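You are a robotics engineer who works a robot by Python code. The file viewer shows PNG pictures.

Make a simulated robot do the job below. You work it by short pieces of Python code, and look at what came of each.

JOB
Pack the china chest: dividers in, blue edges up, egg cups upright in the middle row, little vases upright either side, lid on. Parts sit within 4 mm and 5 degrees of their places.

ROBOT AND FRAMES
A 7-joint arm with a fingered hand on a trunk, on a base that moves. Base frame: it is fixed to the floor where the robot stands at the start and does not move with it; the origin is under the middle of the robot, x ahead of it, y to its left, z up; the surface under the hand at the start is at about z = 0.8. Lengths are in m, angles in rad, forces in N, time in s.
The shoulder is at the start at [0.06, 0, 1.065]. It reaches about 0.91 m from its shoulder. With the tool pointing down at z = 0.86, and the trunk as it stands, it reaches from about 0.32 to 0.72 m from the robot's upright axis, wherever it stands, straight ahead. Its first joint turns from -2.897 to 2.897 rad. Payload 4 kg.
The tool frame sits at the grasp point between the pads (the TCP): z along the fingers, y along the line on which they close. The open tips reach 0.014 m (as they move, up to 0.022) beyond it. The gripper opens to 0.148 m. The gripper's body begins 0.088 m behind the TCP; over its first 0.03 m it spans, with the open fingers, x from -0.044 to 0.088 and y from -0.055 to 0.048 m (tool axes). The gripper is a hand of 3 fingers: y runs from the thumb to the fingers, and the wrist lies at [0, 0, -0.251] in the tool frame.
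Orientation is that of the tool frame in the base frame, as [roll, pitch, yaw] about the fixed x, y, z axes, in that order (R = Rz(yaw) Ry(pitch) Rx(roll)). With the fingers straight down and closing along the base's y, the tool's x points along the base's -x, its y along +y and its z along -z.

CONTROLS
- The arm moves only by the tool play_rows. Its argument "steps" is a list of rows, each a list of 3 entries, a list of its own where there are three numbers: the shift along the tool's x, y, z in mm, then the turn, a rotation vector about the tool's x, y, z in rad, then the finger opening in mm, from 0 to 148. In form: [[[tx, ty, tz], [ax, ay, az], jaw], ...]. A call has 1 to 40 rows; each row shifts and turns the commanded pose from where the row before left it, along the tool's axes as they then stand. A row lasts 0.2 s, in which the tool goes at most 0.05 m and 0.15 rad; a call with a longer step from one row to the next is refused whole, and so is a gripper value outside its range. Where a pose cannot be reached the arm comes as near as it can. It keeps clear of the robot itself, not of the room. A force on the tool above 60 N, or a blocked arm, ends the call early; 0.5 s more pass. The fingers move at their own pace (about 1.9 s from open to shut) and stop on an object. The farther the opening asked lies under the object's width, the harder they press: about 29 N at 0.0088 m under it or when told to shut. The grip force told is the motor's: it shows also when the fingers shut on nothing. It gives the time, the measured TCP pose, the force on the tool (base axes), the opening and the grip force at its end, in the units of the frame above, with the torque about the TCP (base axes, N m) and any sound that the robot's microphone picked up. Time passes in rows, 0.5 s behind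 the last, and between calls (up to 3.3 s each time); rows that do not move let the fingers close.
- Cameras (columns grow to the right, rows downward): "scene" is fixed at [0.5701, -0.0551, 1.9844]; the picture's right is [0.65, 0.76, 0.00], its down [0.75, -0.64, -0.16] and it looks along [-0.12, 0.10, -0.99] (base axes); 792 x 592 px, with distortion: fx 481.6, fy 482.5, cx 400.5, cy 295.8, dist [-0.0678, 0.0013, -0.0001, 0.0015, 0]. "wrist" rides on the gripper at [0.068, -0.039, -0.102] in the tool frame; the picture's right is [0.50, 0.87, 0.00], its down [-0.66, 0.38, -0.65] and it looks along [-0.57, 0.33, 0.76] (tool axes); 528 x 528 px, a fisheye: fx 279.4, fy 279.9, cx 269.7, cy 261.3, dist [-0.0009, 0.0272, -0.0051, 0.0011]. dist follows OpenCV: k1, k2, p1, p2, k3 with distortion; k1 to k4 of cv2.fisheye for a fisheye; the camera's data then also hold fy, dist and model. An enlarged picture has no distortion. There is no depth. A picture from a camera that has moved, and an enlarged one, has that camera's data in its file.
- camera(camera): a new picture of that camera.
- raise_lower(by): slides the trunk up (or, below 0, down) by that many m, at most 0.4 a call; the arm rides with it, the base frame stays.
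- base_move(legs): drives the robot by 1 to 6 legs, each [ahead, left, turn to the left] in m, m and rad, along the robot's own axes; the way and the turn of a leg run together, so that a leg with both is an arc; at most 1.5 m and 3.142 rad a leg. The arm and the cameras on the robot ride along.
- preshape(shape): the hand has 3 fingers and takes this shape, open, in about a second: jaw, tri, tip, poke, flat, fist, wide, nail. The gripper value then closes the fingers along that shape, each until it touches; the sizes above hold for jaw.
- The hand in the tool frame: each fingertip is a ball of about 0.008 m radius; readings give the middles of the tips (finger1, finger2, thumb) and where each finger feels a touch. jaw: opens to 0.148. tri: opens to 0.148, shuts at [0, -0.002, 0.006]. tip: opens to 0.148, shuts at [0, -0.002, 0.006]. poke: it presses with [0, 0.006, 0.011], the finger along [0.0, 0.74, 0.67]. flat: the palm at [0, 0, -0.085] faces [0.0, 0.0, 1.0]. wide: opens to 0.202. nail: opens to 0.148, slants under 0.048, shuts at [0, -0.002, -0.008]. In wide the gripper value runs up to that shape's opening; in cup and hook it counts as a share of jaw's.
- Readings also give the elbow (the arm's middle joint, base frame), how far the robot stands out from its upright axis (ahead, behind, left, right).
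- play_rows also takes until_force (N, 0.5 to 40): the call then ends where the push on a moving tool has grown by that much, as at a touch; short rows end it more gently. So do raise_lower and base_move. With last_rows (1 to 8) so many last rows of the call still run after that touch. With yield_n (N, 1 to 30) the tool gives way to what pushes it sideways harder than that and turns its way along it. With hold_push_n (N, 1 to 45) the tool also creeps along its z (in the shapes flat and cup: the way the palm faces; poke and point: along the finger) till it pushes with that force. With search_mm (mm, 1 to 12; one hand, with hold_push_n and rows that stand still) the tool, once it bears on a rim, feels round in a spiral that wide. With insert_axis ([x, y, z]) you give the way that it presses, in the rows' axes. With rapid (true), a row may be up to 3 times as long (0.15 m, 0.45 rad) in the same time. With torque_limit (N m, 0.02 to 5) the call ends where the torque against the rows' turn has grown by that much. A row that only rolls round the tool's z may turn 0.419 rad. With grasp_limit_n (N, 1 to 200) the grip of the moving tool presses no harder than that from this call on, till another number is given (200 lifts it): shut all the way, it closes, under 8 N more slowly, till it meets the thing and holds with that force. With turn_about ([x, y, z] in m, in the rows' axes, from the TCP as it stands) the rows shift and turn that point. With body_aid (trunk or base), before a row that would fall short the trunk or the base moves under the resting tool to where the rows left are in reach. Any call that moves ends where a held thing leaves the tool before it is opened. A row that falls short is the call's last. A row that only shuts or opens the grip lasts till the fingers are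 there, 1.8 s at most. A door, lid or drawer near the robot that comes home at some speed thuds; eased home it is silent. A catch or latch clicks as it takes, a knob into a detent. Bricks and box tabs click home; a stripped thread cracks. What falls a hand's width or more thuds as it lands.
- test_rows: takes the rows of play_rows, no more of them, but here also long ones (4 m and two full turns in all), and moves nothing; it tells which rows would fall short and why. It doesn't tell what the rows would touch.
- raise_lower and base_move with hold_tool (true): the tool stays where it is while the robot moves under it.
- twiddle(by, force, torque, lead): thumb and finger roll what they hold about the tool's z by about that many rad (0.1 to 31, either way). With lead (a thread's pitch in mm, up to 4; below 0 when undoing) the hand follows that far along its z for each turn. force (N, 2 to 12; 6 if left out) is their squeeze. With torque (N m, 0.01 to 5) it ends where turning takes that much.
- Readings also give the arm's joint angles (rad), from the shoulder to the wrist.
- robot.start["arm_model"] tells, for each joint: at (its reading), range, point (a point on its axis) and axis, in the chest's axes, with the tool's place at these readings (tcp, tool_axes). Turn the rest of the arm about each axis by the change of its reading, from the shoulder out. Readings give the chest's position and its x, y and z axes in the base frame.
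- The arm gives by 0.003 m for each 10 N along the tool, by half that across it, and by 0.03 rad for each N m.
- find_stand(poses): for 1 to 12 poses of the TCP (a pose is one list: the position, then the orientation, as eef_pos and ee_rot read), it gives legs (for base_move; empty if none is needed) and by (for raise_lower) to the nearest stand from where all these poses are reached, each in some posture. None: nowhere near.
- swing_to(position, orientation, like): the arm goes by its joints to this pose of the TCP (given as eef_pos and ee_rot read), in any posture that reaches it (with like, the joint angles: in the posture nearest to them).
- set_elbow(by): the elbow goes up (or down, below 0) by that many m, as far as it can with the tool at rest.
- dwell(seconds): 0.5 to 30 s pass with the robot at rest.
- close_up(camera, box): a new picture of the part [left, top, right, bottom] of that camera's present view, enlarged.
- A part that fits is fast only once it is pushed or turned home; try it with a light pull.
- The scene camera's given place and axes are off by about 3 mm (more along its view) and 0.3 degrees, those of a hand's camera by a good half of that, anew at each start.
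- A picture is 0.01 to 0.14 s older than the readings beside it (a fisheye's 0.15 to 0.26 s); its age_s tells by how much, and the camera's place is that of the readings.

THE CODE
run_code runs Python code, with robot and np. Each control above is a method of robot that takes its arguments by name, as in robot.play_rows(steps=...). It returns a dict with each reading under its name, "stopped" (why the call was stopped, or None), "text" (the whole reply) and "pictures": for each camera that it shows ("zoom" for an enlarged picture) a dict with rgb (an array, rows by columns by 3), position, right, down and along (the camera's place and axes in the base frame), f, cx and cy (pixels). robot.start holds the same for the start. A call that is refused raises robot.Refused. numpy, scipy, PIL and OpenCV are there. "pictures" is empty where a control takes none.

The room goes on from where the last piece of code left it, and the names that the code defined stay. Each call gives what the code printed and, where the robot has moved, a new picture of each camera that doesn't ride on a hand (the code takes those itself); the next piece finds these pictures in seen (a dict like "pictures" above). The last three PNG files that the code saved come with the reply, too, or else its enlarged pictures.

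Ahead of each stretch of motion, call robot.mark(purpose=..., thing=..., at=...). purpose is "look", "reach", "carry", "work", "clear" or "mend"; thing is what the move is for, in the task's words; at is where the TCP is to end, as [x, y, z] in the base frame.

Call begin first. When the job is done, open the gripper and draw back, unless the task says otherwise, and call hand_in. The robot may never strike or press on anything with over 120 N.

Request:
begin()

```text
The code runs in /workdir/runs/start0.
time_s: 0.0
eef_pos: [0.3755, -0.1276, 1.135]
ee_rot: [-3.141, -0.002, 3.14]
contact_force: [-0.1, -0.1, -0.5]
wrist_torque: [0.0, -0.02, 0.02]
finger_gap: 0.1478
gripper_force: 0.1
shape: jaw
fingertips: [[0.0708, 0.0406, 0.0062], [-0.0712, 0.0404, 0.0064], [0.0003, -0.0824, 0.0066]]
joint angles: [0.003, -0.07, -0.36, 1.803, -0.024, 1.403, -1.929]
elbow: [0.0715, -0.0137, 1.4051]
trunk travel left (down, up): [-0.5, 0.09]
robot x, y, heading: [0.0012, -0.0014, -0.001]
stands out: [0.457, 0.285, 0.329, 0.261]
chest position: [-0.0001, -0.0005, 1.0632]
chest axes: [[1.0, 0.0, 0.0], [0.0, 1.0, 0.0], [0.0, 0.0, 1.0]]
at 0 s; pictures: scene
```

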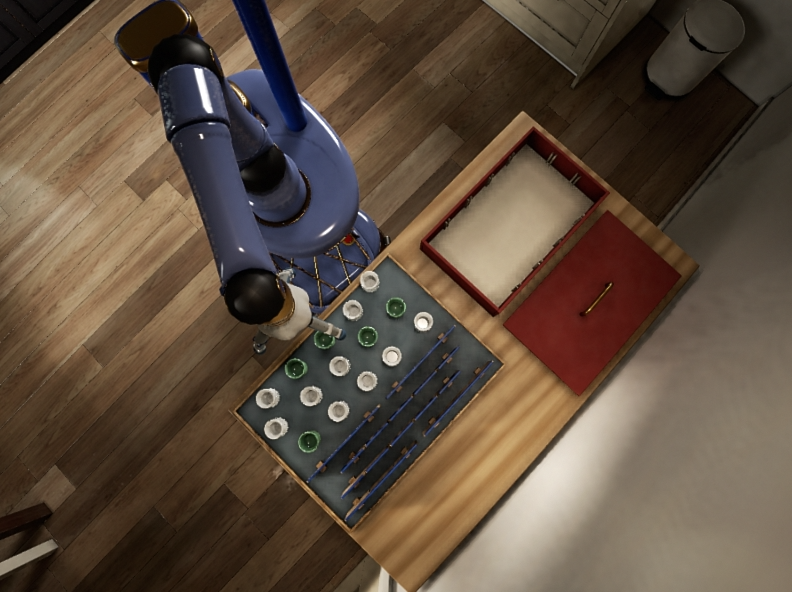

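```python
import numpy as np, cv2
from PIL import Image
print(robot.start.keys())
for k,v in robot.start.items():
    if k!='pictures': print(k, v)
p=robot.start['pictures']['scene']
print({k:(v if k!='rgb' else v.shape) for k,v in p.items()})
def save(im,name):
    Image.fromarray(im).save(name)
z1=robot.close_up(camera='scene',box=[410,110,620,320])
z2=robot.close_up(camera='scene',box=[225,245,435,455])
z3=robot.close_up(camera='scene',box=[295,315,515,535])
print(z1['text'])
for n,z in enumerate([z1,z2,z3]):
    print({k:(v if k!='rgb' else v.shape) for k,v in z['pictures']['zoom'].items()})
```

```text
dict_keys(['stopped', 'text', 'time_s', 'eef_pos', 'ee_rot', 'contact_force', 'wrist_torque', 'finger_gap', 'gripper_force', 'shape', 'fingertips', 'joint angles', 'elbow', 'trunk travel left (down, up)', 'robot x, y, heading', 'stands out', 'chest position', 'chest axes', 'pictures', 'arm_model'])
stopped None
text time_s: 0.0
eef_pos: [0.3755, -0.1276, 1.135]
ee_rot: [-3.141, -0.002, 3.14]
contact_force: [-0.1, -0.1, -0.5]
wrist_torque: [0.0, -0.02, 0.02]
finger_gap: 0.1478
gripper_force: 0.1
shape: jaw
fingertips: [[0.0708, 0.0406, 0.0062], [-0.0712, 0.0404, 0.0064], [0.0003, -0.0824, 0.0066]]
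joint angles: [0.003, -0.07, -0.36, 1.803, -0.024, 1.403, -1.929]
elbow: [0.0715, -0.0137, 1.4051]
trunk travel left (down, up): [-0.5, 0.09]
robot x, y, heading: [0.0012, -0.0014, -0.001]
stands out: [0.457, 0.285, 0.329, 0.261]
chest position: [-0.0001, -0.0005, 1.0632]
chest axes: [[1.0, 0.0, 0.0], [0.0, 1.0, 0.0], [0.0, 0.0, 1.0]]
time_s 0.0
eef_pos [0.3755, -0.1276, 1.135]
ee_rot [-3.141, -0.002, 3.14]
contact_force [-0.1, -0.1, -0.5]
wrist_torque [0.0, -0.02, 0.02]
finger_gap 0.1478
gripper_force 0.1
shape jaw
fingertips [[0.0708, 0.0406, 0.0062], [-0.0712, 0.0404, 0.0064], [0.0003, -0.0824, 0.0066]]
joint angles [0.003, -0.07, -0.36, 1.803, -0.024, 1.403, -1.929]
elbow [0.0715, -0.0137, 1.4051]
trunk travel left (down, up) [-0.5, 0.09]
robot x, y, heading [0.0012, -0.0014, -0.001]
stands out [0.457, 0.285, 0.329, 0.261]
chest position [-0.0001, -0.0005, 1.0632]
chest axes [[1.0, 0.0, 0.0], [0.0, 1.0, 0.0], [0.0, 0.0, 1.0]]
arm_model {'at': [0.00332, -0.06946, -0.35954, 1.80258, -0.02478, 1.40394, -1.92894], 'range': [[-2.86234, 2.86234], [-1.46608, 2.05949], [-2.56563, 2.56563], [0.03491, 2.56563], [-2.86234, 2.86234], [-2.00713, 2.00713], [-3.00197, 3.00197]], 'point': [[0.06, 0.0, -0.1617], [0.06, 0.0, 0.0002], [0.053, 0.0, 0.1009], [0.0707, -0.0129, 0.3384], [0.1716, -0.0517, 0.3572], [0.3748, -0.1277, 0.3207], [0.3748, -0.1277, 0.2507]], 'axis': [[0.0, 0.0, -1.0], [0.0034, 1.0, 0.0], [-0.0693, 0.0002, 0.9976], [0.3541, 0.9349, 0.0244], [0.9236, -0.3455, -0.1659], [0.3504, 0.9366, 0.0001], [0.0001, 0.0001, -1.0]], 'slides': [False, False, False, False, False, False, False], 'tcp': [0.3748, -0.1276, 0.07], 'tool_axes': [[-1.0, -0.0001, -0.0001], [-0.0001, 1.0, 0.0001], [0.0001, 0.0001, -1.0]]}
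{'position': array([ 0.5701, -0.0551,  1.9844]), 'right': array([0.6491, 0.7607, 0.    ]), 'down': array([ 0.7514, -0.6413, -0.1554]), 'along': array([-0.1182,  0.1009, -0.9879]), 'f': 481.6, 'cx': 400.5, 'cy': 295.8, 'fy': 482.5, 'dist': array([-0.0678,  0.0013, -0.0001,  0.0015,  0.    ]), 'model': 'radial', 'age_s': 0.047, 'rgb': (592, 792, 3)}
2.74 times; it has an f, cx and cy of its own
{'position': array([ 0.5701, -0.0551,  1.9844]), 'right': array([0.6491, 0.7607, 0.    ]), 'down': array([ 0.7514, -0.6413, -0.1554]), 'along': array([-0.1182,  0.1009, -0.9879]), 'f': 1319.6, 'cx': 75.3, 'cy': 520.3, 'age_s': 0.047, 'rgb': (588, 792, 3)}
{'position': array([ 0.5701, -0.0551,  1.9844]), 'right': array([0.6491, 0.7607, 0.    ]), 'down': array([ 0.7514, -0.6413, -0.1554]), 'along': array([-0.1182,  0.1009, -0.9879]), 'f': 1327.9, 'cx': 594.8, 'cy': 141.3, 'age_s': 0.047, 'rgb': (588, 792, 3)}
{'position': array([ 0.5701, -0.0551,  1.9844]), 'right': array([0.6491, 0.7607, 0.    ]), 'down': array([ 0.7514, -0.6413, -0.1554]), 'along': array([-0.1182,  0.1009, -0.9879]), 'f': 1258.8, 'cx': 384.6, 'cy': -50.2, 'age_s': 0.047, 'rgb': (588, 792, 3)}
at 0 s; pictures: 002_zoom.png, 003_zoom.png, 004_zoom.png
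```

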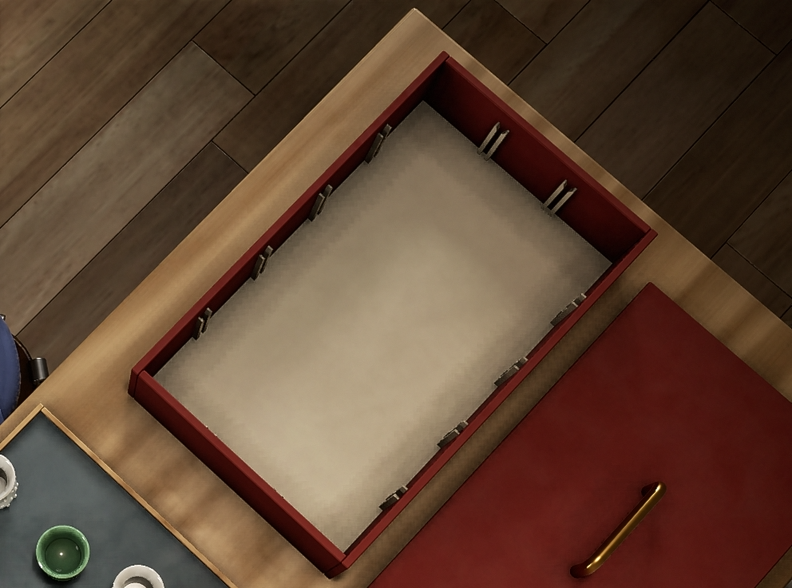

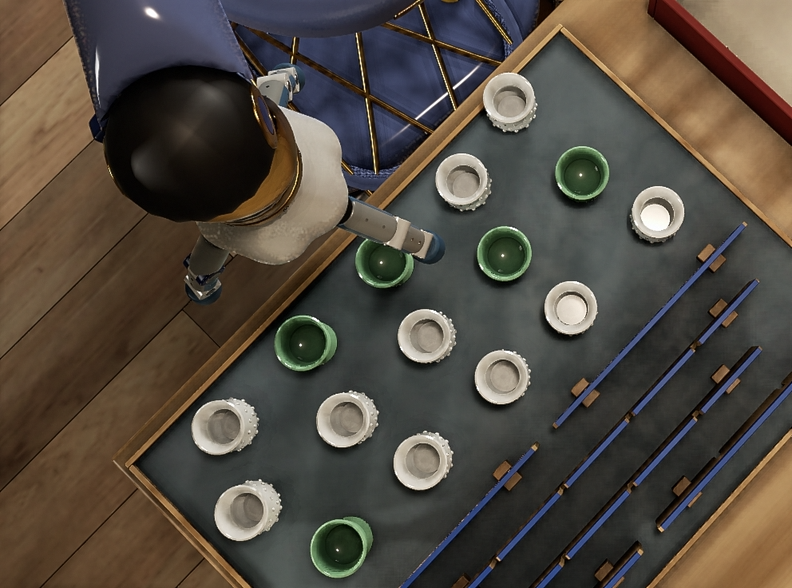

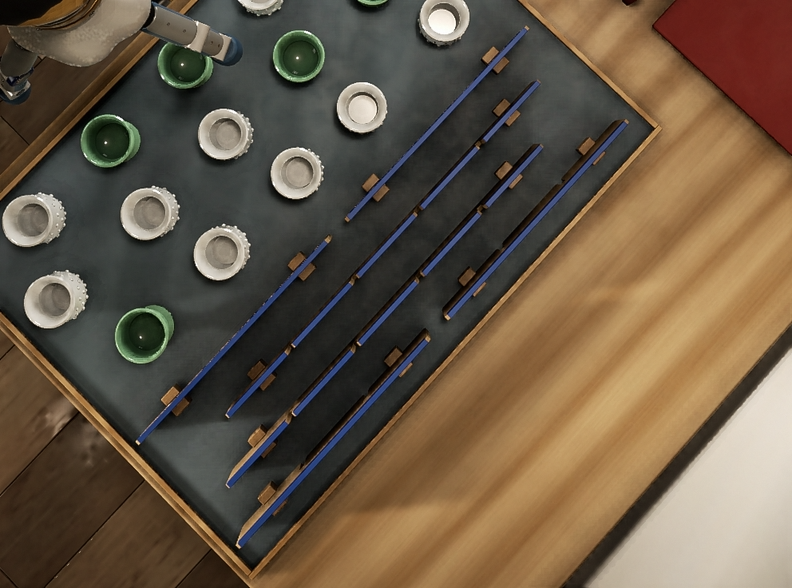

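```python
Z={}
def zoom(name,box,cam='scene'):
    z=robot.close_up(camera=cam,box=box)
    Z[name]=z['pictures']['zoom']
    return Z[name]
zoom('a',[300,430,432,529]);zoom('b',[400,315,532,414]);zoom('c',[245,365,377,464]);
```

```text
at 0 s; pictures: 005_zoom.png, 006_zoom.png, 007_zoom.png
```

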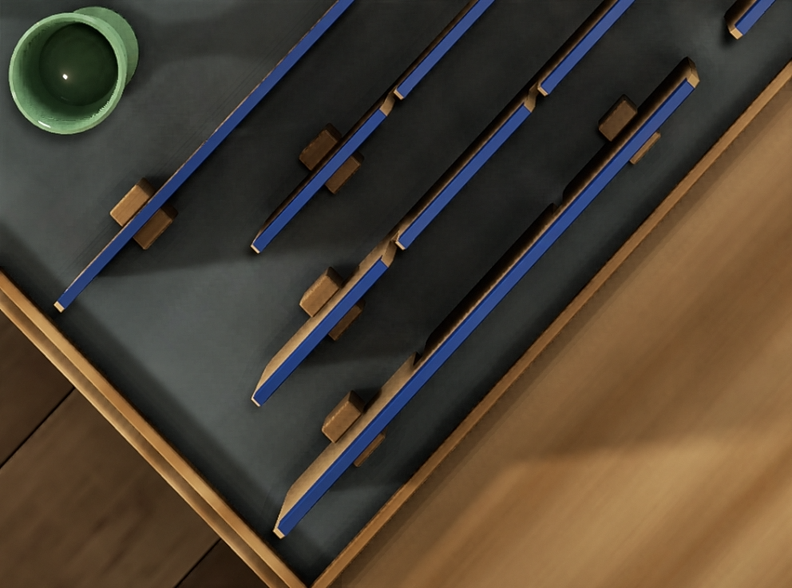

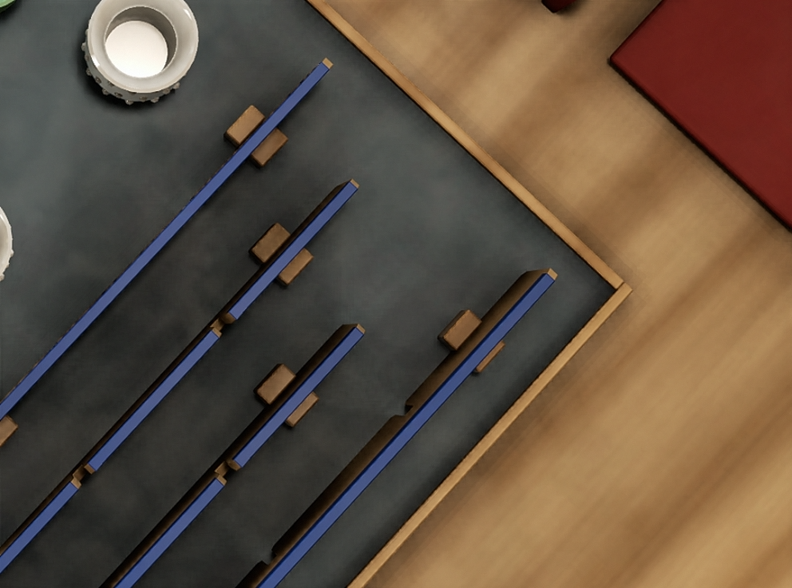

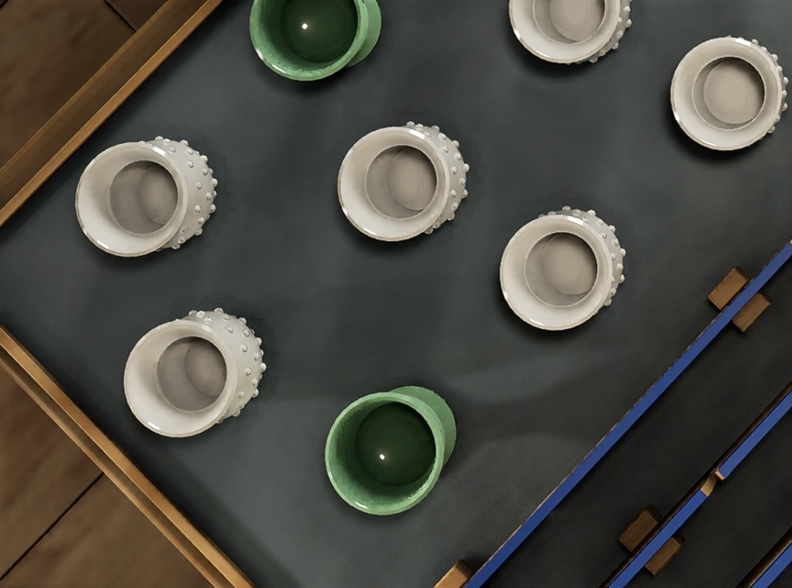

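```python
zoom('d',[490,115,622,214]);zoom('e',[410,220,542,319]);zoom('f',[490,200,700,400]);
```

```text
at 0 s; pictures: 008_zoom.png, 009_zoom.png, 010_zoom.png
```

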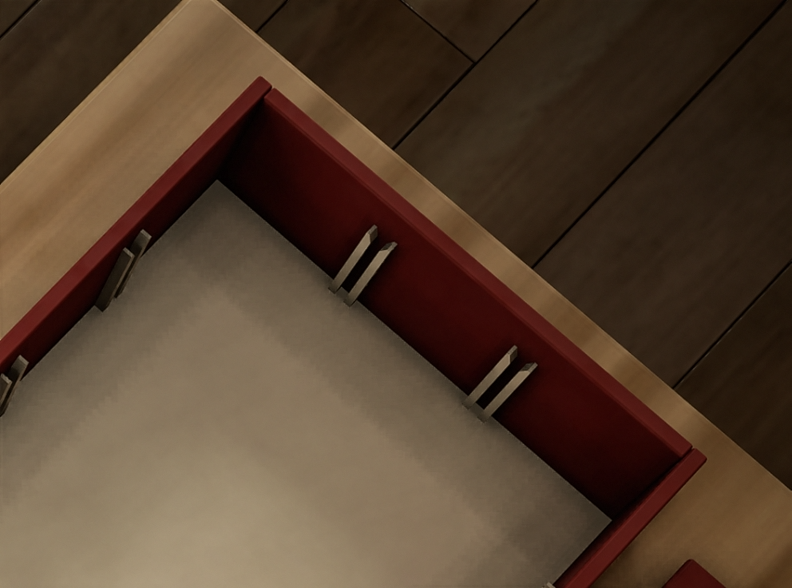

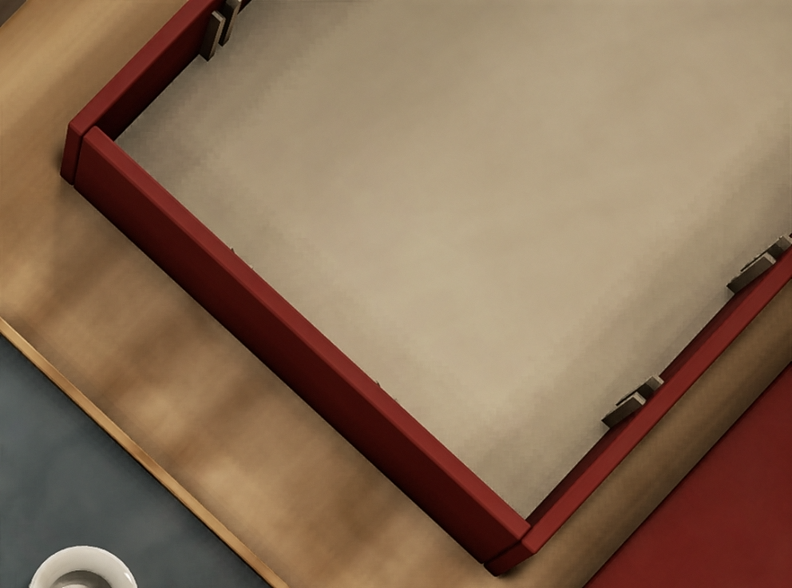

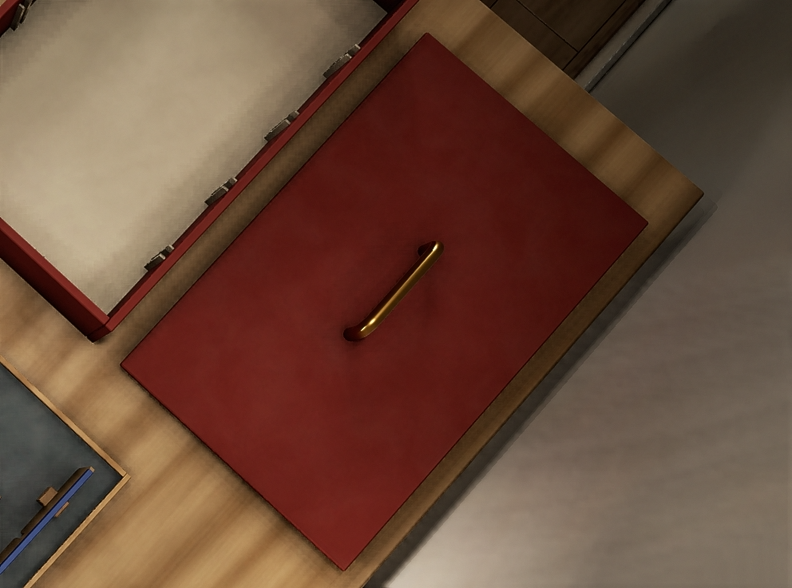

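```python
r=robot.camera(camera='wrist')
W0=r['pictures']['wrist']
print(r['text'])
print({k:(v if k!='rgb' else v.shape) for k,v in W0.items()})
S0=robot.start['pictures']['scene']
def ray(p,u,v):
    K=np.array([[p['f'],0,p['cx']],[0,p.get('fy',p['f']),p['cy']],[0,0,1.]])
    pt=np.array([[[u,v]]],float)
    if 'dist' in p and p.get('model')=='radial':
        n=cv2.undistortPoints(pt,K,np.array(p['dist']))[0,0]
    elif 'dist' in p:
        n=cv2.fisheye.undistortPoints(pt,K,np.array(p['dist'],float))[0,0]
    else:
        n=np.array([(u-p['cx'])/p['f'],(v-p['cy'])/p['f']])
    d=n[0]*np.array(p['right'])+n[1]*np.array(p['down'])+np.array(p['along'])
    return np.array(p['position'],float),d/np.linalg.norm(d)
def atz(p,u,v,z):
    o,d=ray(p,u,v); return o+d*(z-o[2])/d[2]
def proj(p,X):
    X=np.atleast_2d(np.array(X,float))-np.array(p['position'])
    C=np.stack([X@np.array(p['right']),X@np.array(p['down']),X@np.array(p['along'])],1)
    if 'dist' in p and p.get('model')=='radial':
        K=np.array([[p['f'],0,p['cx']],[0,p.get('fy',p['f']),p['cy']],[0,0,1.]])
        return cv2.projectPoints(C[:,None,:],np.zeros(3),np.zeros(3),K,np.array(p['dist']))[0][:,0]
    if 'dist' in p:
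        r=np.hypot(C[:,0],C[:,1]); th=np.arctan2(r,C[:,2]); k=p['dist']
        td=th*(1+k[0]*th**2+k[1]*th**4+k[2]*th**6+k[3]*th**8)
        s=td/np.maximum(r,1e-12)
        return np.stack([p['cx']+p['f']*s*C[:,0],p['cy']+p.get('fy',p['f'])*s*C[:,1]],1)
    return np.stack([p['cx']+p['f']*C[:,0]/C[:,2],p['cy']+p['f']*C[:,1]/C[:,2]],1)
def tri(obs):
    A=np.zeros((3,3));b=np.zeros(3);rs=[]
    for p,u,v in obs:
        o,d=ray(p,u,v);M=np.eye(3)-np.outer(d,d);A+=M;b+=M@o;rs.append((o,M))
    X=np.linalg.solve(A,b)
    return X,[np.linalg.norm(M@(X-o)) for o,M in rs]
Image.fromarray(W0['rgb']).resize((1056,1056),Image.LANCZOS).save('w0.png')
for n,(u,v) in dict(tabTL=(524,111),tabTR=(699,265),tray1=(386,254),tray2=(503,364),tray3=(352,529),tray4=(233,410)).items():
    print(n,atz(S0,u,v,0.8).round(4))
```

```text
taken
{'position': array([ 0.3072, -0.168 ,  1.2363]), 'right': array([-4.996e-01,  8.663e-01,  5.000e-04]), 'down': array([0.6555, 0.3777, 0.654 ]), 'along': array([ 0.5663,  0.3271, -0.7565]), 'f': 279.4, 'cx': 269.7, 'cy': 261.3, 'fy': 279.9, 'dist': array([-0.0009,  0.0272, -0.0051,  0.0011]), 'model': 'fisheye', 'age_s': 0.196, 'rgb': (528, 528, 3)}
tabTL [0.2618 0.644  0.8   ]
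tabTR [0.867  0.7035 0.8   ]
tray1 [0.3235 0.1072 0.8   ]
tray2 [0.7191 0.147  0.8   ]
tray3 [ 0.7756 -0.381   0.8   ]
tray4 [ 0.3772 -0.4263  0.8   ]
at 0 s; pictures: w0.png
```

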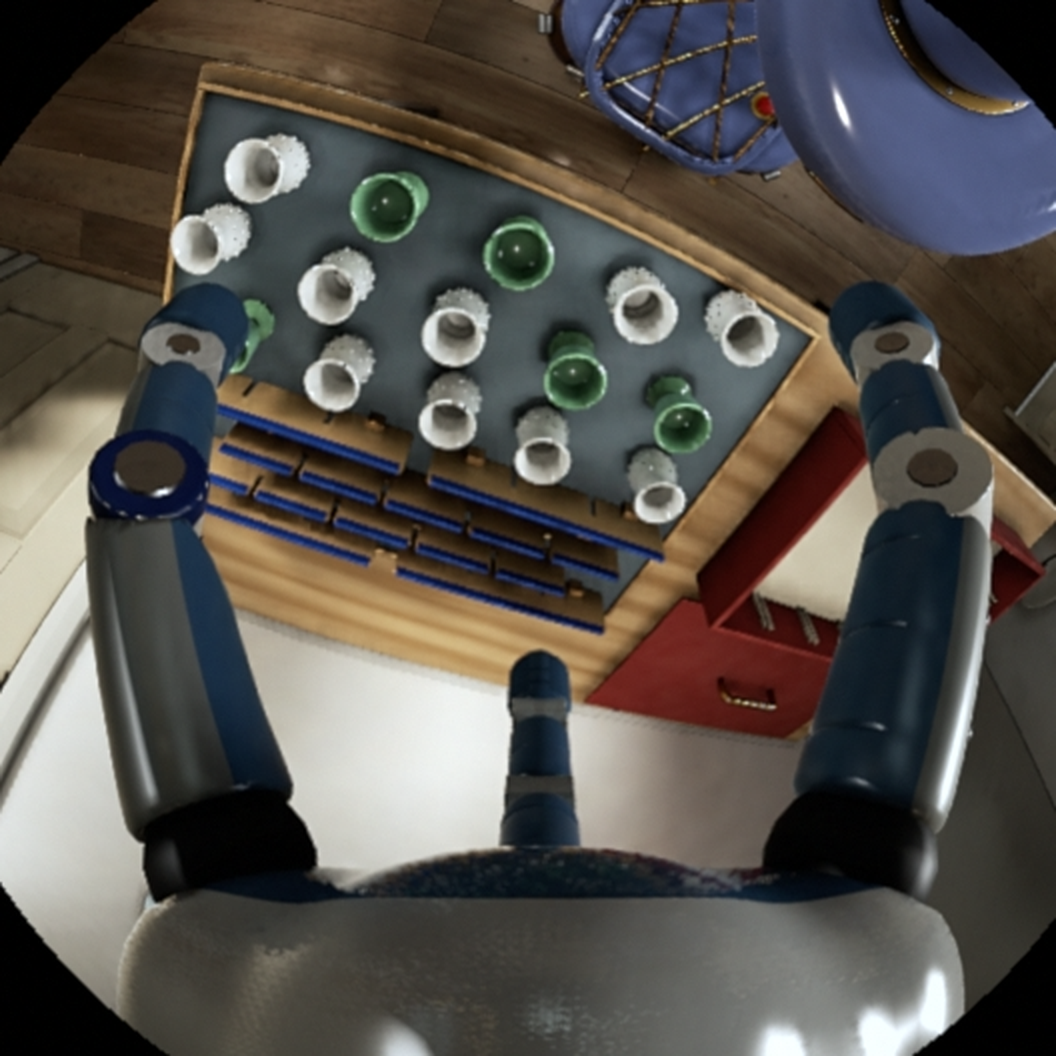

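```python
zoom('w1',[200,170,360,330],'wrist');zoom('w2',[80,50,240,210],'wrist');zoom('w3',[330,190,530,390],'wrist');
for n in ['w1','w2','w3']: print({k:(v if k!='rgb' else v.shape) for k,v in Z[n].items()})
```

```text
Traceback (most recent call last):
  File "code5", line 1, in <module>
    zoom('w1',[200,170,360,330],'wrist');zoom('w2',[80,50,240,210],'wrist');zoom('w3',[330,190,530,390],'wrist');
                                                                            ~~~~^^^^^^^^^^^^^^^^^^^^^^^^^^^^^^^^
  File "code2", line 3, in zoom
    z=robot.close_up(camera=cam,box=box)
Refused: 530 is not a number from 0 to 528
at 0 s; pictures: 012_zoom.png, 013_zoom.png
```

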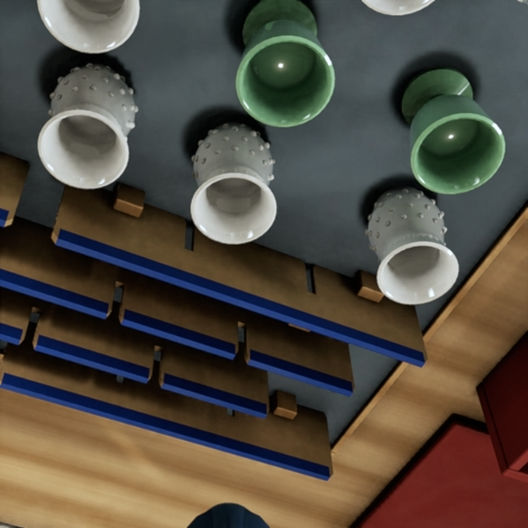

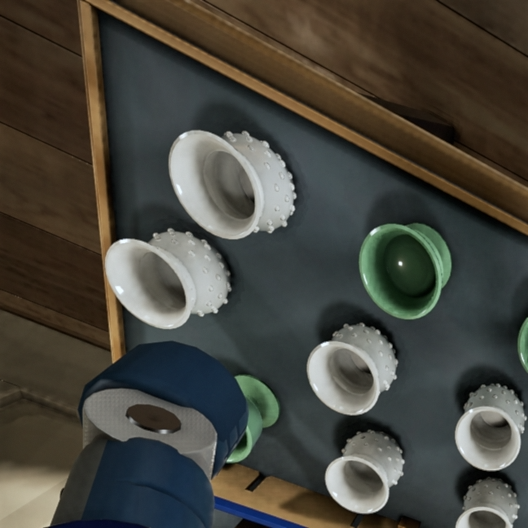

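```python
Zb=z2['pictures']['zoom']; Zd=z3['pictures']['zoom']; Zc=z1['pictures']['zoom']
items={ # scene zoom px, wrist px(1056)
'v1':((508,97),(748,338)),'v2':((461,179),(645,315)),'g1':((581,172),(683,424)),'g2':((503,253),(575,378)),
'g3':((382,262),(519,256)),'g4':((303,342),(383,207)),'v3':((657,211),(660,498)),'v4':((570,306),(543,457)),
'v5':((424,335),(453,336)),'v6':((501,376),(447,421)),'v7':((343,419),(328,293)),'v8':((420,460),(332,382)),
'v9':((219,426),(254,170)),'v10':((242,512),(198,244))}
for k,(a,b) in items.items():
    X,e=tri([(Zb,*a),(W0,b[0]/2-.25,b[1]/2-.25)]); print(k,X.round(4),np.round(e,4))
# divider ends
for k,a,b in [('S1+',(Z['b'],326,66),(Z['w1'],424,361)),('L1+',(Z['b'],352,186),(Z['w1'],352,391)),('L2+',(Z['b'],359,329),(Z['w1'],267,412)),('S3+',(Z['b'],551,275),(Z['w1'],330,474)),
  ('S1-',(Zd,348,218),(Z['w1'],57,241))]:
    X,e=tri([a,b]); print(k,X.round(4),np.round(e,4))
zoom('w3',[330,190,528,388],'wrist');zoom('w4',[90,170,250,330],'wrist');zoom('w5',[300,280,420,400],'wrist')
```

```text
v1 [0.3568 0.0291 0.8717] [0.0036 0.0036]
v2 [ 0.385  -0.0451  0.8711] [0.0045 0.0045]
g1 [0.4448 0.0368 0.8615] [0.0048 0.0048]
g2 [ 0.4554 -0.0575  0.8597] [0.0046 0.0046]
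g3 [ 0.395  -0.1394  0.8583] [0.0053 0.0053]
g4 [ 0.4053 -0.2353  0.8519] [0.0025 0.0025]
v3 [0.5124 0.0643 0.8642] [0.0049 0.0049]
v4 [ 0.5267 -0.0433  0.8629] [0.0043 0.0043]
v5 [ 0.4668 -0.1516  0.8629] [0.0041 0.0041]
v6 [ 0.5345 -0.1247  0.861 ] [0.0038 0.0038]
v7 [ 0.4775 -0.2474  0.8592] [0.0034 0.0034]
v8 [ 0.5445 -0.2197  0.8606] [0.0032 0.0032]
v9 [ 0.4151 -0.332   0.854 ] [0.002 0.002]
v10 [ 0.4826 -0.3593  0.8554] [0.0027 0.0027]
S1+ [0.5688 0.1128 0.8658] [0.0057 0.0057]
L1+ [0.6111 0.0896 0.8666] [0.0059 0.0059]
L2+ [0.6551 0.0551 0.8649] [0.0056 0.0056]
S3+ [0.6879 0.1261 0.8644] [0.0057 0.0057]
S1- [ 0.5939 -0.1136  0.8656] [0.005 0.005]
at 0 s; pictures: 014_zoom.png, 015_zoom.png, 016_zoom.png
```

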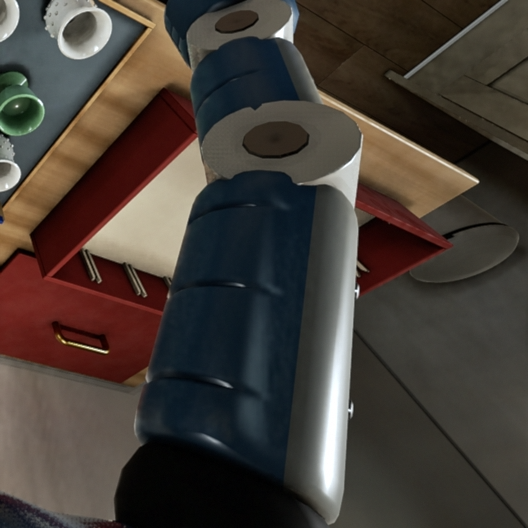

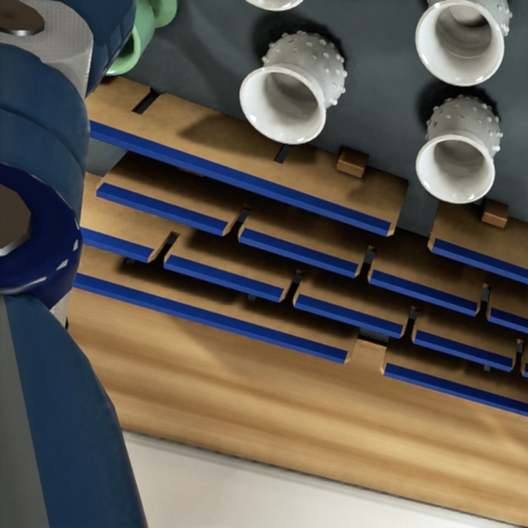

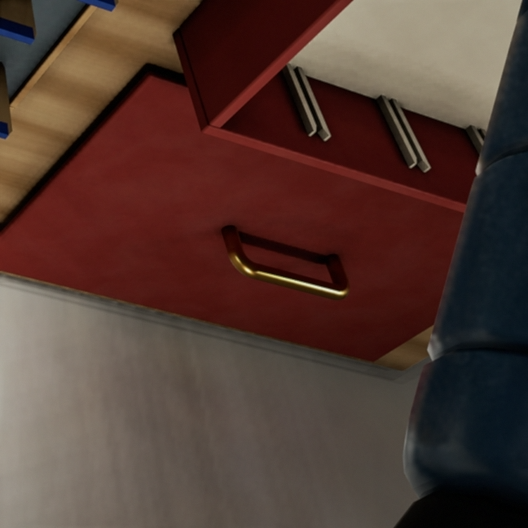

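```python
for n in ['w1','w2','w3','a']: print({k:(v if k!='rgb' else v.shape) for k,v in Z[n].items()})
# scene tiles at 6x over the table
tiles=[]
for y0 in range(105,530,80):
    for x0 in range(225,700,110):
        c=atz(S0,x0+66,y0+49,0.85)
        if 0.25<c[0]<0.88 and -0.5<c[1]<0.72:
            tiles.append(robot.close_up(camera='scene',box=[x0,y0,x0+132,y0+99])['pictures']['zoom'])
print(len(tiles))
def best_tile(X,tl=None):
    tl=tl or tiles
    b=None
    for t in tl:
        uv=proj(t,X)[0];h,w=t['rgb'].shape[:2]
        m=min(uv[0],uv[1],w-uv[0],h-uv[1])
        if b is None or m>b[0]: b=(m,t)
    return b[1]
def ortho(pics,c,yaw,su,sv,z,res=0.0004):
    # image: rows along -u (u=ahead is up), cols along -v (left is left)
    nu,nv=int(su/res),int(sv/res)
    U=(nu/2-np.arange(nu))*res; V=(nv/2-np.arange(nv))*res
    UU,VV=np.meshgrid(U,V,indexing='ij')
    X=np.stack([c[0]+UU*np.cos(yaw)-VV*np.sin(yaw),c[1]+UU*np.sin(yaw)+VV*np.cos(yaw),np.full_like(UU,z)],-1).reshape(-1,3)
    out=np.zeros((nu,nv,3),np.uint8);bm=np.full((nu,nv),-1e9)
    for t in pics:
        uv=proj(t,X).reshape(nu,nv,2).astype(np.float32);h,w=t['rgb'].shape[:2]
        m=np.minimum(np.minimum(uv[...,0],uv[...,1]),np.minimum(w-1-uv[...,0],h-1-uv[...,1]))
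        im=cv2.remap(t['rgb'],uv[...,0],uv[...,1],cv2.INTER_CUBIC)
        k=(m>bm)&(m>=0);out[k]=im[k];bm[k]=m[k]
    return out
def gam(im,g=0.6): return (255*(im/255.)**g).astype(np.uint8)
save(gam(ortho(tiles,(0.55,-0.14),0.1,0.44,0.58,0.863,0.0005)),'tray.png')
save(gam(ortho(tiles,(0.56,0.42),0.1,0.60,0.5,0.875,0.0005)),'chest.png')
```

```text
{'position': array([ 0.3072, -0.168 ,  1.2363]), 'right': array([-4.996e-01,  8.663e-01,  5.000e-04]), 'down': array([0.6555, 0.3777, 0.654 ]), 'along': array([ 0.5663,  0.3271, -0.7565]), 'f': 863.1, 'cx': 228.0, 'cy': 303.2, 'age_s': 0.196, 'rgb': (528, 528, 3)}
{'position': array([ 0.3072, -0.168 ,  1.2363]), 'right': array([-4.996e-01,  8.663e-01,  5.000e-04]), 'down': array([0.6555, 0.3777, 0.654 ]), 'along': array([ 0.5663,  0.3271, -0.7565]), 'f': 552.4, 'cx': 577.1, 'cy': 630.6, 'age_s': 0.196, 'rgb': (528, 528, 3)}
{'position': array([ 0.3072, -0.168 ,  1.2363]), 'right': array([-4.996e-01,  8.663e-01,  5.000e-04]), 'down': array([0.6555, 0.3777, 0.654 ]), 'along': array([ 0.5663,  0.3271, -0.7565]), 'f': 440.6, 'cx': -97.1, 'cy': 191.2, 'age_s': 0.196, 'rgb': (528, 528, 3)}
{'position': array([ 0.5701, -0.0551,  1.9844]), 'right': array([0.6491, 0.7607, 0.    ]), 'down': array([ 0.7514, -0.6413, -0.1554]), 'along': array([-0.1182,  0.1009, -0.9879]), 'f': 2751.3, 'cx': 598.5, 'cy': -769.7, 'age_s': 0.047, 'rgb': (588, 792, 3)}
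Traceback (most recent call last):
  File "code7", line 8, in <module>
    tiles.append(robot.close_up(camera='scene',box=[x0,y0,x0+132,y0+99])['pictures']['zoom'])
                 ~~~~~~~~~~~~~~^^^^^^^^^^^^^^^^^^^^^^^^^^^^^^^^^^^^^^^^^
Refused: 604 is not a number from 0 to 592
at 0 s; pictures: 027_zoom.png, 028_zoom.png, 029_zoom.png
```

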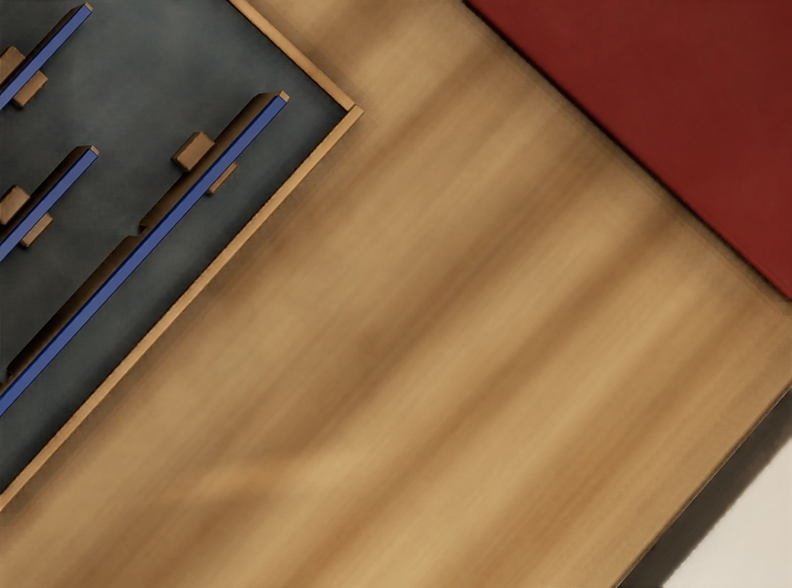

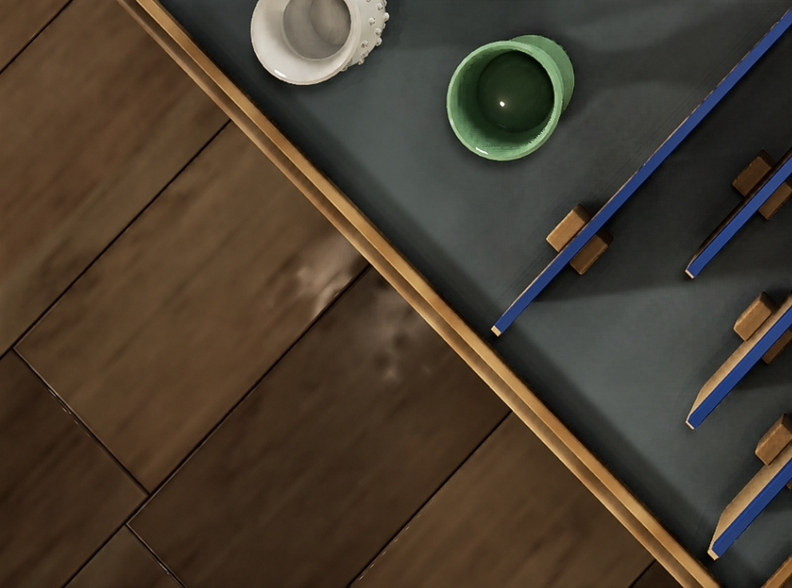

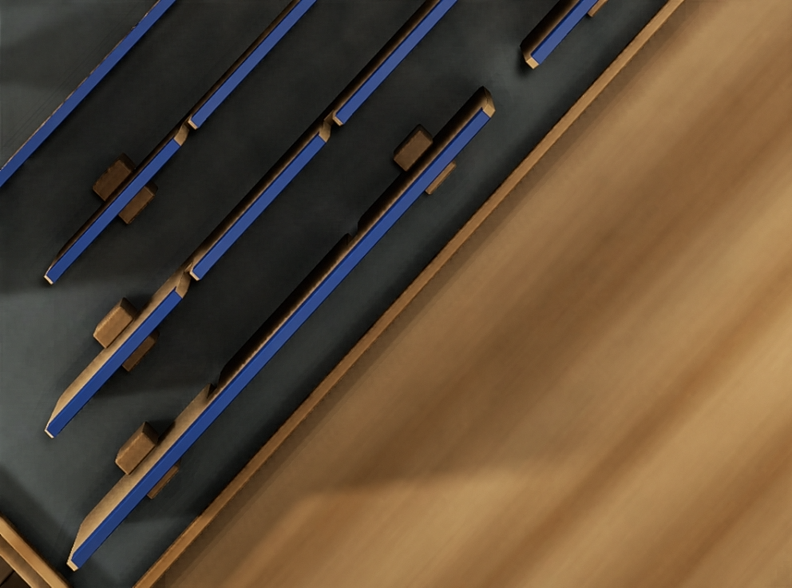

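```python
def get_tiles(xr=(225,700),yr=(105,500),lim=((0.2,0.92),(-0.52,0.75))):
    T=[]
    for y0 in range(yr[0],yr[1],80):
        for x0 in range(xr[0],xr[1],110):
            c=atz(S0,x0+66,y0+49,0.85)
            if lim[0][0]<c[0]<lim[0][1] and lim[1][0]<c[1]<lim[1][1]:
                T.append(robot.close_up(camera='scene',box=[x0,y0,x0+132,y0+99])['pictures']['zoom'])
    return T
tiles=get_tiles()
print(len(tiles))
def best_tile(X,tl=None):
    tl=tl or tiles
    b=None
    for t in tl:
        uv=proj(t,X)[0];h,w=t['rgb'].shape[:2]
        m=min(uv[0],uv[1],w-uv[0],h-uv[1])
        if b is None or m>b[0]: b=(m,t)
    return b[1]
def ortho(pics,c,yaw,su,sv,z,res=0.0004):
    nu,nv=int(round(su/res)),int(round(sv/res))
    U=(nu/2-np.arange(nu))*res; V=(nv/2-np.arange(nv))*res
    UU,VV=np.meshgrid(U,V,indexing='ij')
    X=np.stack([c[0]+UU*np.cos(yaw)-VV*np.sin(yaw),c[1]+UU*np.sin(yaw)+VV*np.cos(yaw),np.full_like(UU,z)],-1).reshape(-1,3)
    out=np.zeros((nu,nv,3),np.uint8);bm=np.full((nu,nv),-1e9)
    for t in pics:
        uv=proj(t,X).reshape(nu,nv,2).astype(np.float32);h,w=t['rgb'].shape[:2]
        m=np.minimum(np.minimum(uv[...,0],uv[...,1]),np.minimum(w-1-uv[...,0],h-1-uv[...,1]))
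        im=cv2.remap(t['rgb'],uv[...,0],uv[...,1],cv2.INTER_CUBIC)
        k=(m>bm)&(m>=0);out[k]=im[k];bm[k]=m[k]
    return out
def gam(im,g=0.6): return (255*(im/255.)**g).astype(np.uint8)
save(gam(ortho(tiles,(0.55,-0.14),0.1,0.44,0.58,0.863,0.0005)),'tray.png')
save(gam(ortho(tiles,(0.56,0.42),0.1,0.60,0.5,0.875,0.0005)),'chest.png')
```

```text
15
at 0 s; pictures: tray.png, chest.png
```

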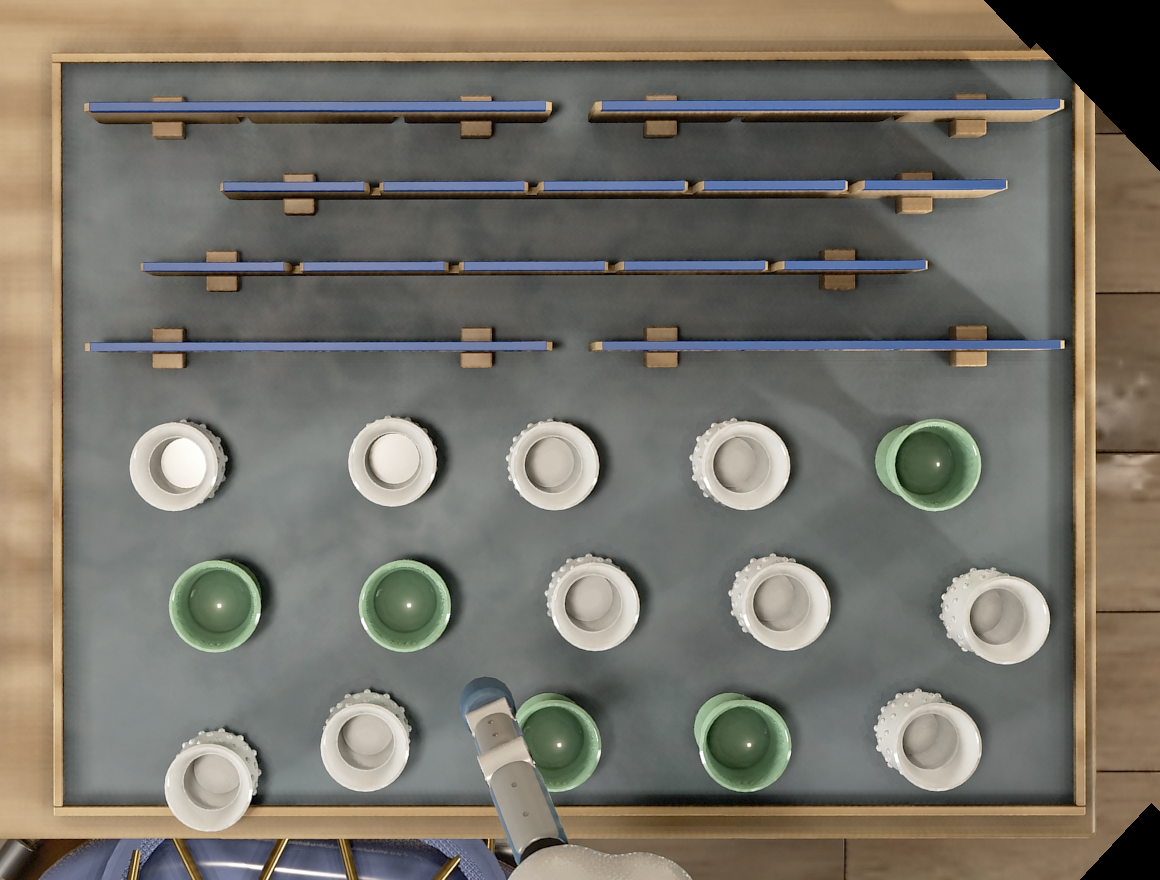

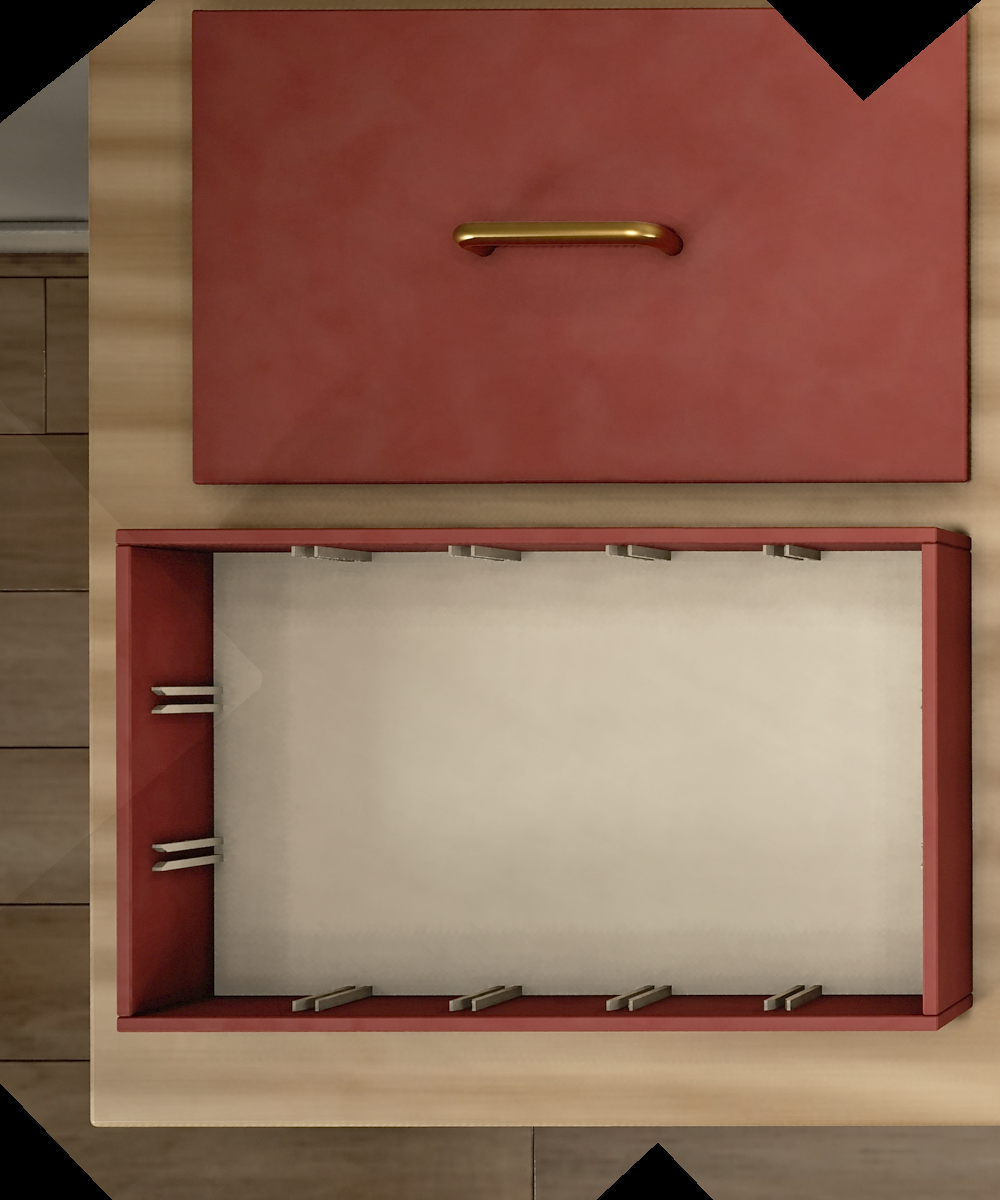

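```python
from scipy.ndimage import map_coordinates, gaussian_filter1d, gaussian_filter
from scipy.optimize import least_squares
def sample(p,X,img=None):
    sh=X.shape[:-1]; uv=proj(p,X.reshape(-1,3))
    im=p['rgb'].astype(float) if img is None else img
    if im.ndim==2: return map_coordinates(im,[uv[:,1],uv[:,0]],order=1,cval=np.nan).reshape(sh)
    return np.stack([map_coordinates(im[...,c],[uv[:,1],uv[:,0]],order=1,cval=np.nan) for c in range(3)],-1).reshape(*sh,3)
def fit_rim(p,c,R,green,win=(0.004,0.0015,0.001),fixR=False):
    c=np.array(c,float);im=p['rgb'].astype(float)
    g=im[...,1] if green else im.mean(2)
    g=gaussian_filter(g,0.7)
    an=np.linspace(0,2*np.pi,180,endpoint=False)
    for w in win:
        rs=np.arange(-w,w+1e-9,0.00005)+R
        X=np.stack([c[0]+np.outer(np.cos(an),rs),c[1]+np.outer(np.sin(an),rs),np.full((len(an),len(rs)),c[2])],-1)
        v=sample(p,X,g); d=-gaussian_filter1d(np.nan_to_num(v),3,axis=1,order=1)
        j=d.argmax(1); s=d.max(1); ok=(j>0)&(j<len(rs)-1)&np.isfinite(v).all(1)
        P=X[np.arange(len(an)),j][ok]; wt=np.clip(s[ok]/np.percentile(s[ok],70),0,1)
        f=lambda q:wt*(np.hypot(P[:,0]-q[0],P[:,1]-q[1])-(R if fixR else q[2]))
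        q=least_squares(f,[c[0],c[1],R],loss='cauchy',f_scale=0.0002).x
        c[:2]=q[:2]; R=R if fixR else q[2]
    res=np.abs(np.hypot(P[:,0]-c[0],P[:,1]-c[1])-R)
    return c,R,(res<0.0003).sum()/180
def draw_circle(im,p,c,R,col=(255,0,0)):
    an=np.linspace(0,2*np.pi,40,endpoint=False)
    for u,v in proj(p,np.stack([c[0]+R*np.cos(an),c[1]+R*np.sin(an),np.full(40,c[2])],1)):
        cv2.circle(im,(int(round(u)),int(round(v))),1,col,-1)
def crop(im,uv,h):
    u,v=int(round(uv[0])),int(round(uv[1]));pad=np.pad(im,((h*3,h*3),(h*3,h*3),(0,0)))
    return pad[v+2*h:v+4*h,u+2*h:u+4*h]
def wzoom(X,pic,half=44,cam='wrist'):
    H,Wd=pic['rgb'].shape[:2]
    u,v=proj(pic,X)[0]; hy=half if cam=='wrist' else half*0.75
    u=np.clip(u,half,Wd-half);v=np.clip(v,hy,H-hy)
    return robot.close_up(camera=cam,box=[int(u-half),int(v-hy),int(u+half),int(v+hy)])['pictures']['zoom']
items['g5']=((339,547),None)
rimS={};rimW={};outs=[];outw=[]
for k,(a,b) in items.items():
    gr=k[0]=='g'; z=0.856 if gr else 0.861; R=0.023 if gr else 0.0223
    c=atz(Zb,*a,z); t=best_tile(c); c,Rs,q=fit_rim(t,c,R,gr); rimS[k]=(t,c,Rs)
    im=t['rgb'].copy();draw_circle(im,t,c,Rs);outs.append(crop(im,proj(t,c)[0],90))
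    s=f'{k} S {c.round(4)} R {Rs:.5f} q {q:.2f}'
    if b:
        c=atz(W0,b[0]/2-.25,b[1]/2-.25,z); t=wzoom(c,W0); c,Rw,q=fit_rim(t,c,R,gr); rimW[k]=(t,c,Rw)
        im=t['rgb'].copy();draw_circle(im,t,c,Rw);outw.append(cv2.resize(crop(im,proj(t,c)[0],140),(220,220)))
        s+=f' | W {c.round(4)} R {Rw:.5f} q {q:.2f}'
    print(s)
def mosaic(L,n):
    L=list(L)+[np.zeros_like(L[0])]*((-len(L))%n)
    return np.vstack([np.hstack(L[i:i+n]) for i in range(0,len(L),n)])
save(mosaic(outs,5),'rs.png');save(mosaic(outw,5),'rw.png')
```

```text
v1 S [0.3582 0.0279 0.861 ] R 0.02209 q 0.97 | W [0.3553 0.0403 0.861 ] R 0.02254 q 0.95
v2 S [ 0.3862 -0.048   0.861 ] R 0.02211 q 0.96 | W [ 0.3841 -0.0371  0.861 ] R 0.02251 q 1.00
g1 S [0.4484 0.0342 0.856 ] R 0.02311 q 1.00 | W [0.4476 0.0474 0.856 ] R 0.02361 q 1.00
g2 S [ 0.4582 -0.0609  0.856 ] R 0.02314 q 1.00 | W [ 0.4579 -0.0496  0.856 ] R 0.02358 q 1.00
g3 S [ 0.3957 -0.1432  0.856 ] R 0.02314 q 0.72 | W [ 0.3945 -0.1337  0.856 ] R 0.02359 q 0.97
g4 S [ 0.4053 -0.2383  0.856 ] R 0.02318 q 0.82 | W [ 0.4048 -0.2307  0.856 ] R 0.02355 q 0.97
v3 S [0.5165 0.0612 0.861 ] R 0.02210 q 0.98 | W [0.5165 0.0749 0.861 ] R 0.02254 q 1.00
v4 S [ 0.5297 -0.0475  0.861 ] R 0.02213 q 0.97 | W [ 0.5302 -0.036   0.861 ] R 0.02251 q 0.99
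v5 S [ 0.4678 -0.1559  0.861 ] R 0.02215 q 0.96 | W [ 0.4677 -0.1467  0.861 ] R 0.02250 q 0.93
v6 S [ 0.5359 -0.1286  0.861 ] R 0.02216 q 0.90 | W [ 0.5369 -0.1186  0.861 ] R 0.02254 q 0.96
v7 S [ 0.4776 -0.251   0.861 ] R 0.02216 q 0.98 | W [ 0.4779 -0.2433  0.861 ] R 0.02251 q 0.87
v8 S [ 0.5456 -0.2238  0.861 ] R 0.02216 q 0.97 | W [ 0.5472 -0.2153  0.861 ] R 0.02256 q 0.93
v9 S [ 0.4151 -0.3334  0.861 ] R 0.02215 q 0.95 | W [ 0.4147 -0.3271  0.861 ] R 0.02250 q 0.79
v10 S [ 0.4817 -0.3611  0.861 ] R 0.02216 q 0.94 | W [ 0.4825 -0.355   0.861 ] R 0.02251 q 0.82
g5 S [ 0.5554 -0.3192  0.856 ] R 0.02320 q 0.92
at 0 s; pictures: rs.png, rw.png
```

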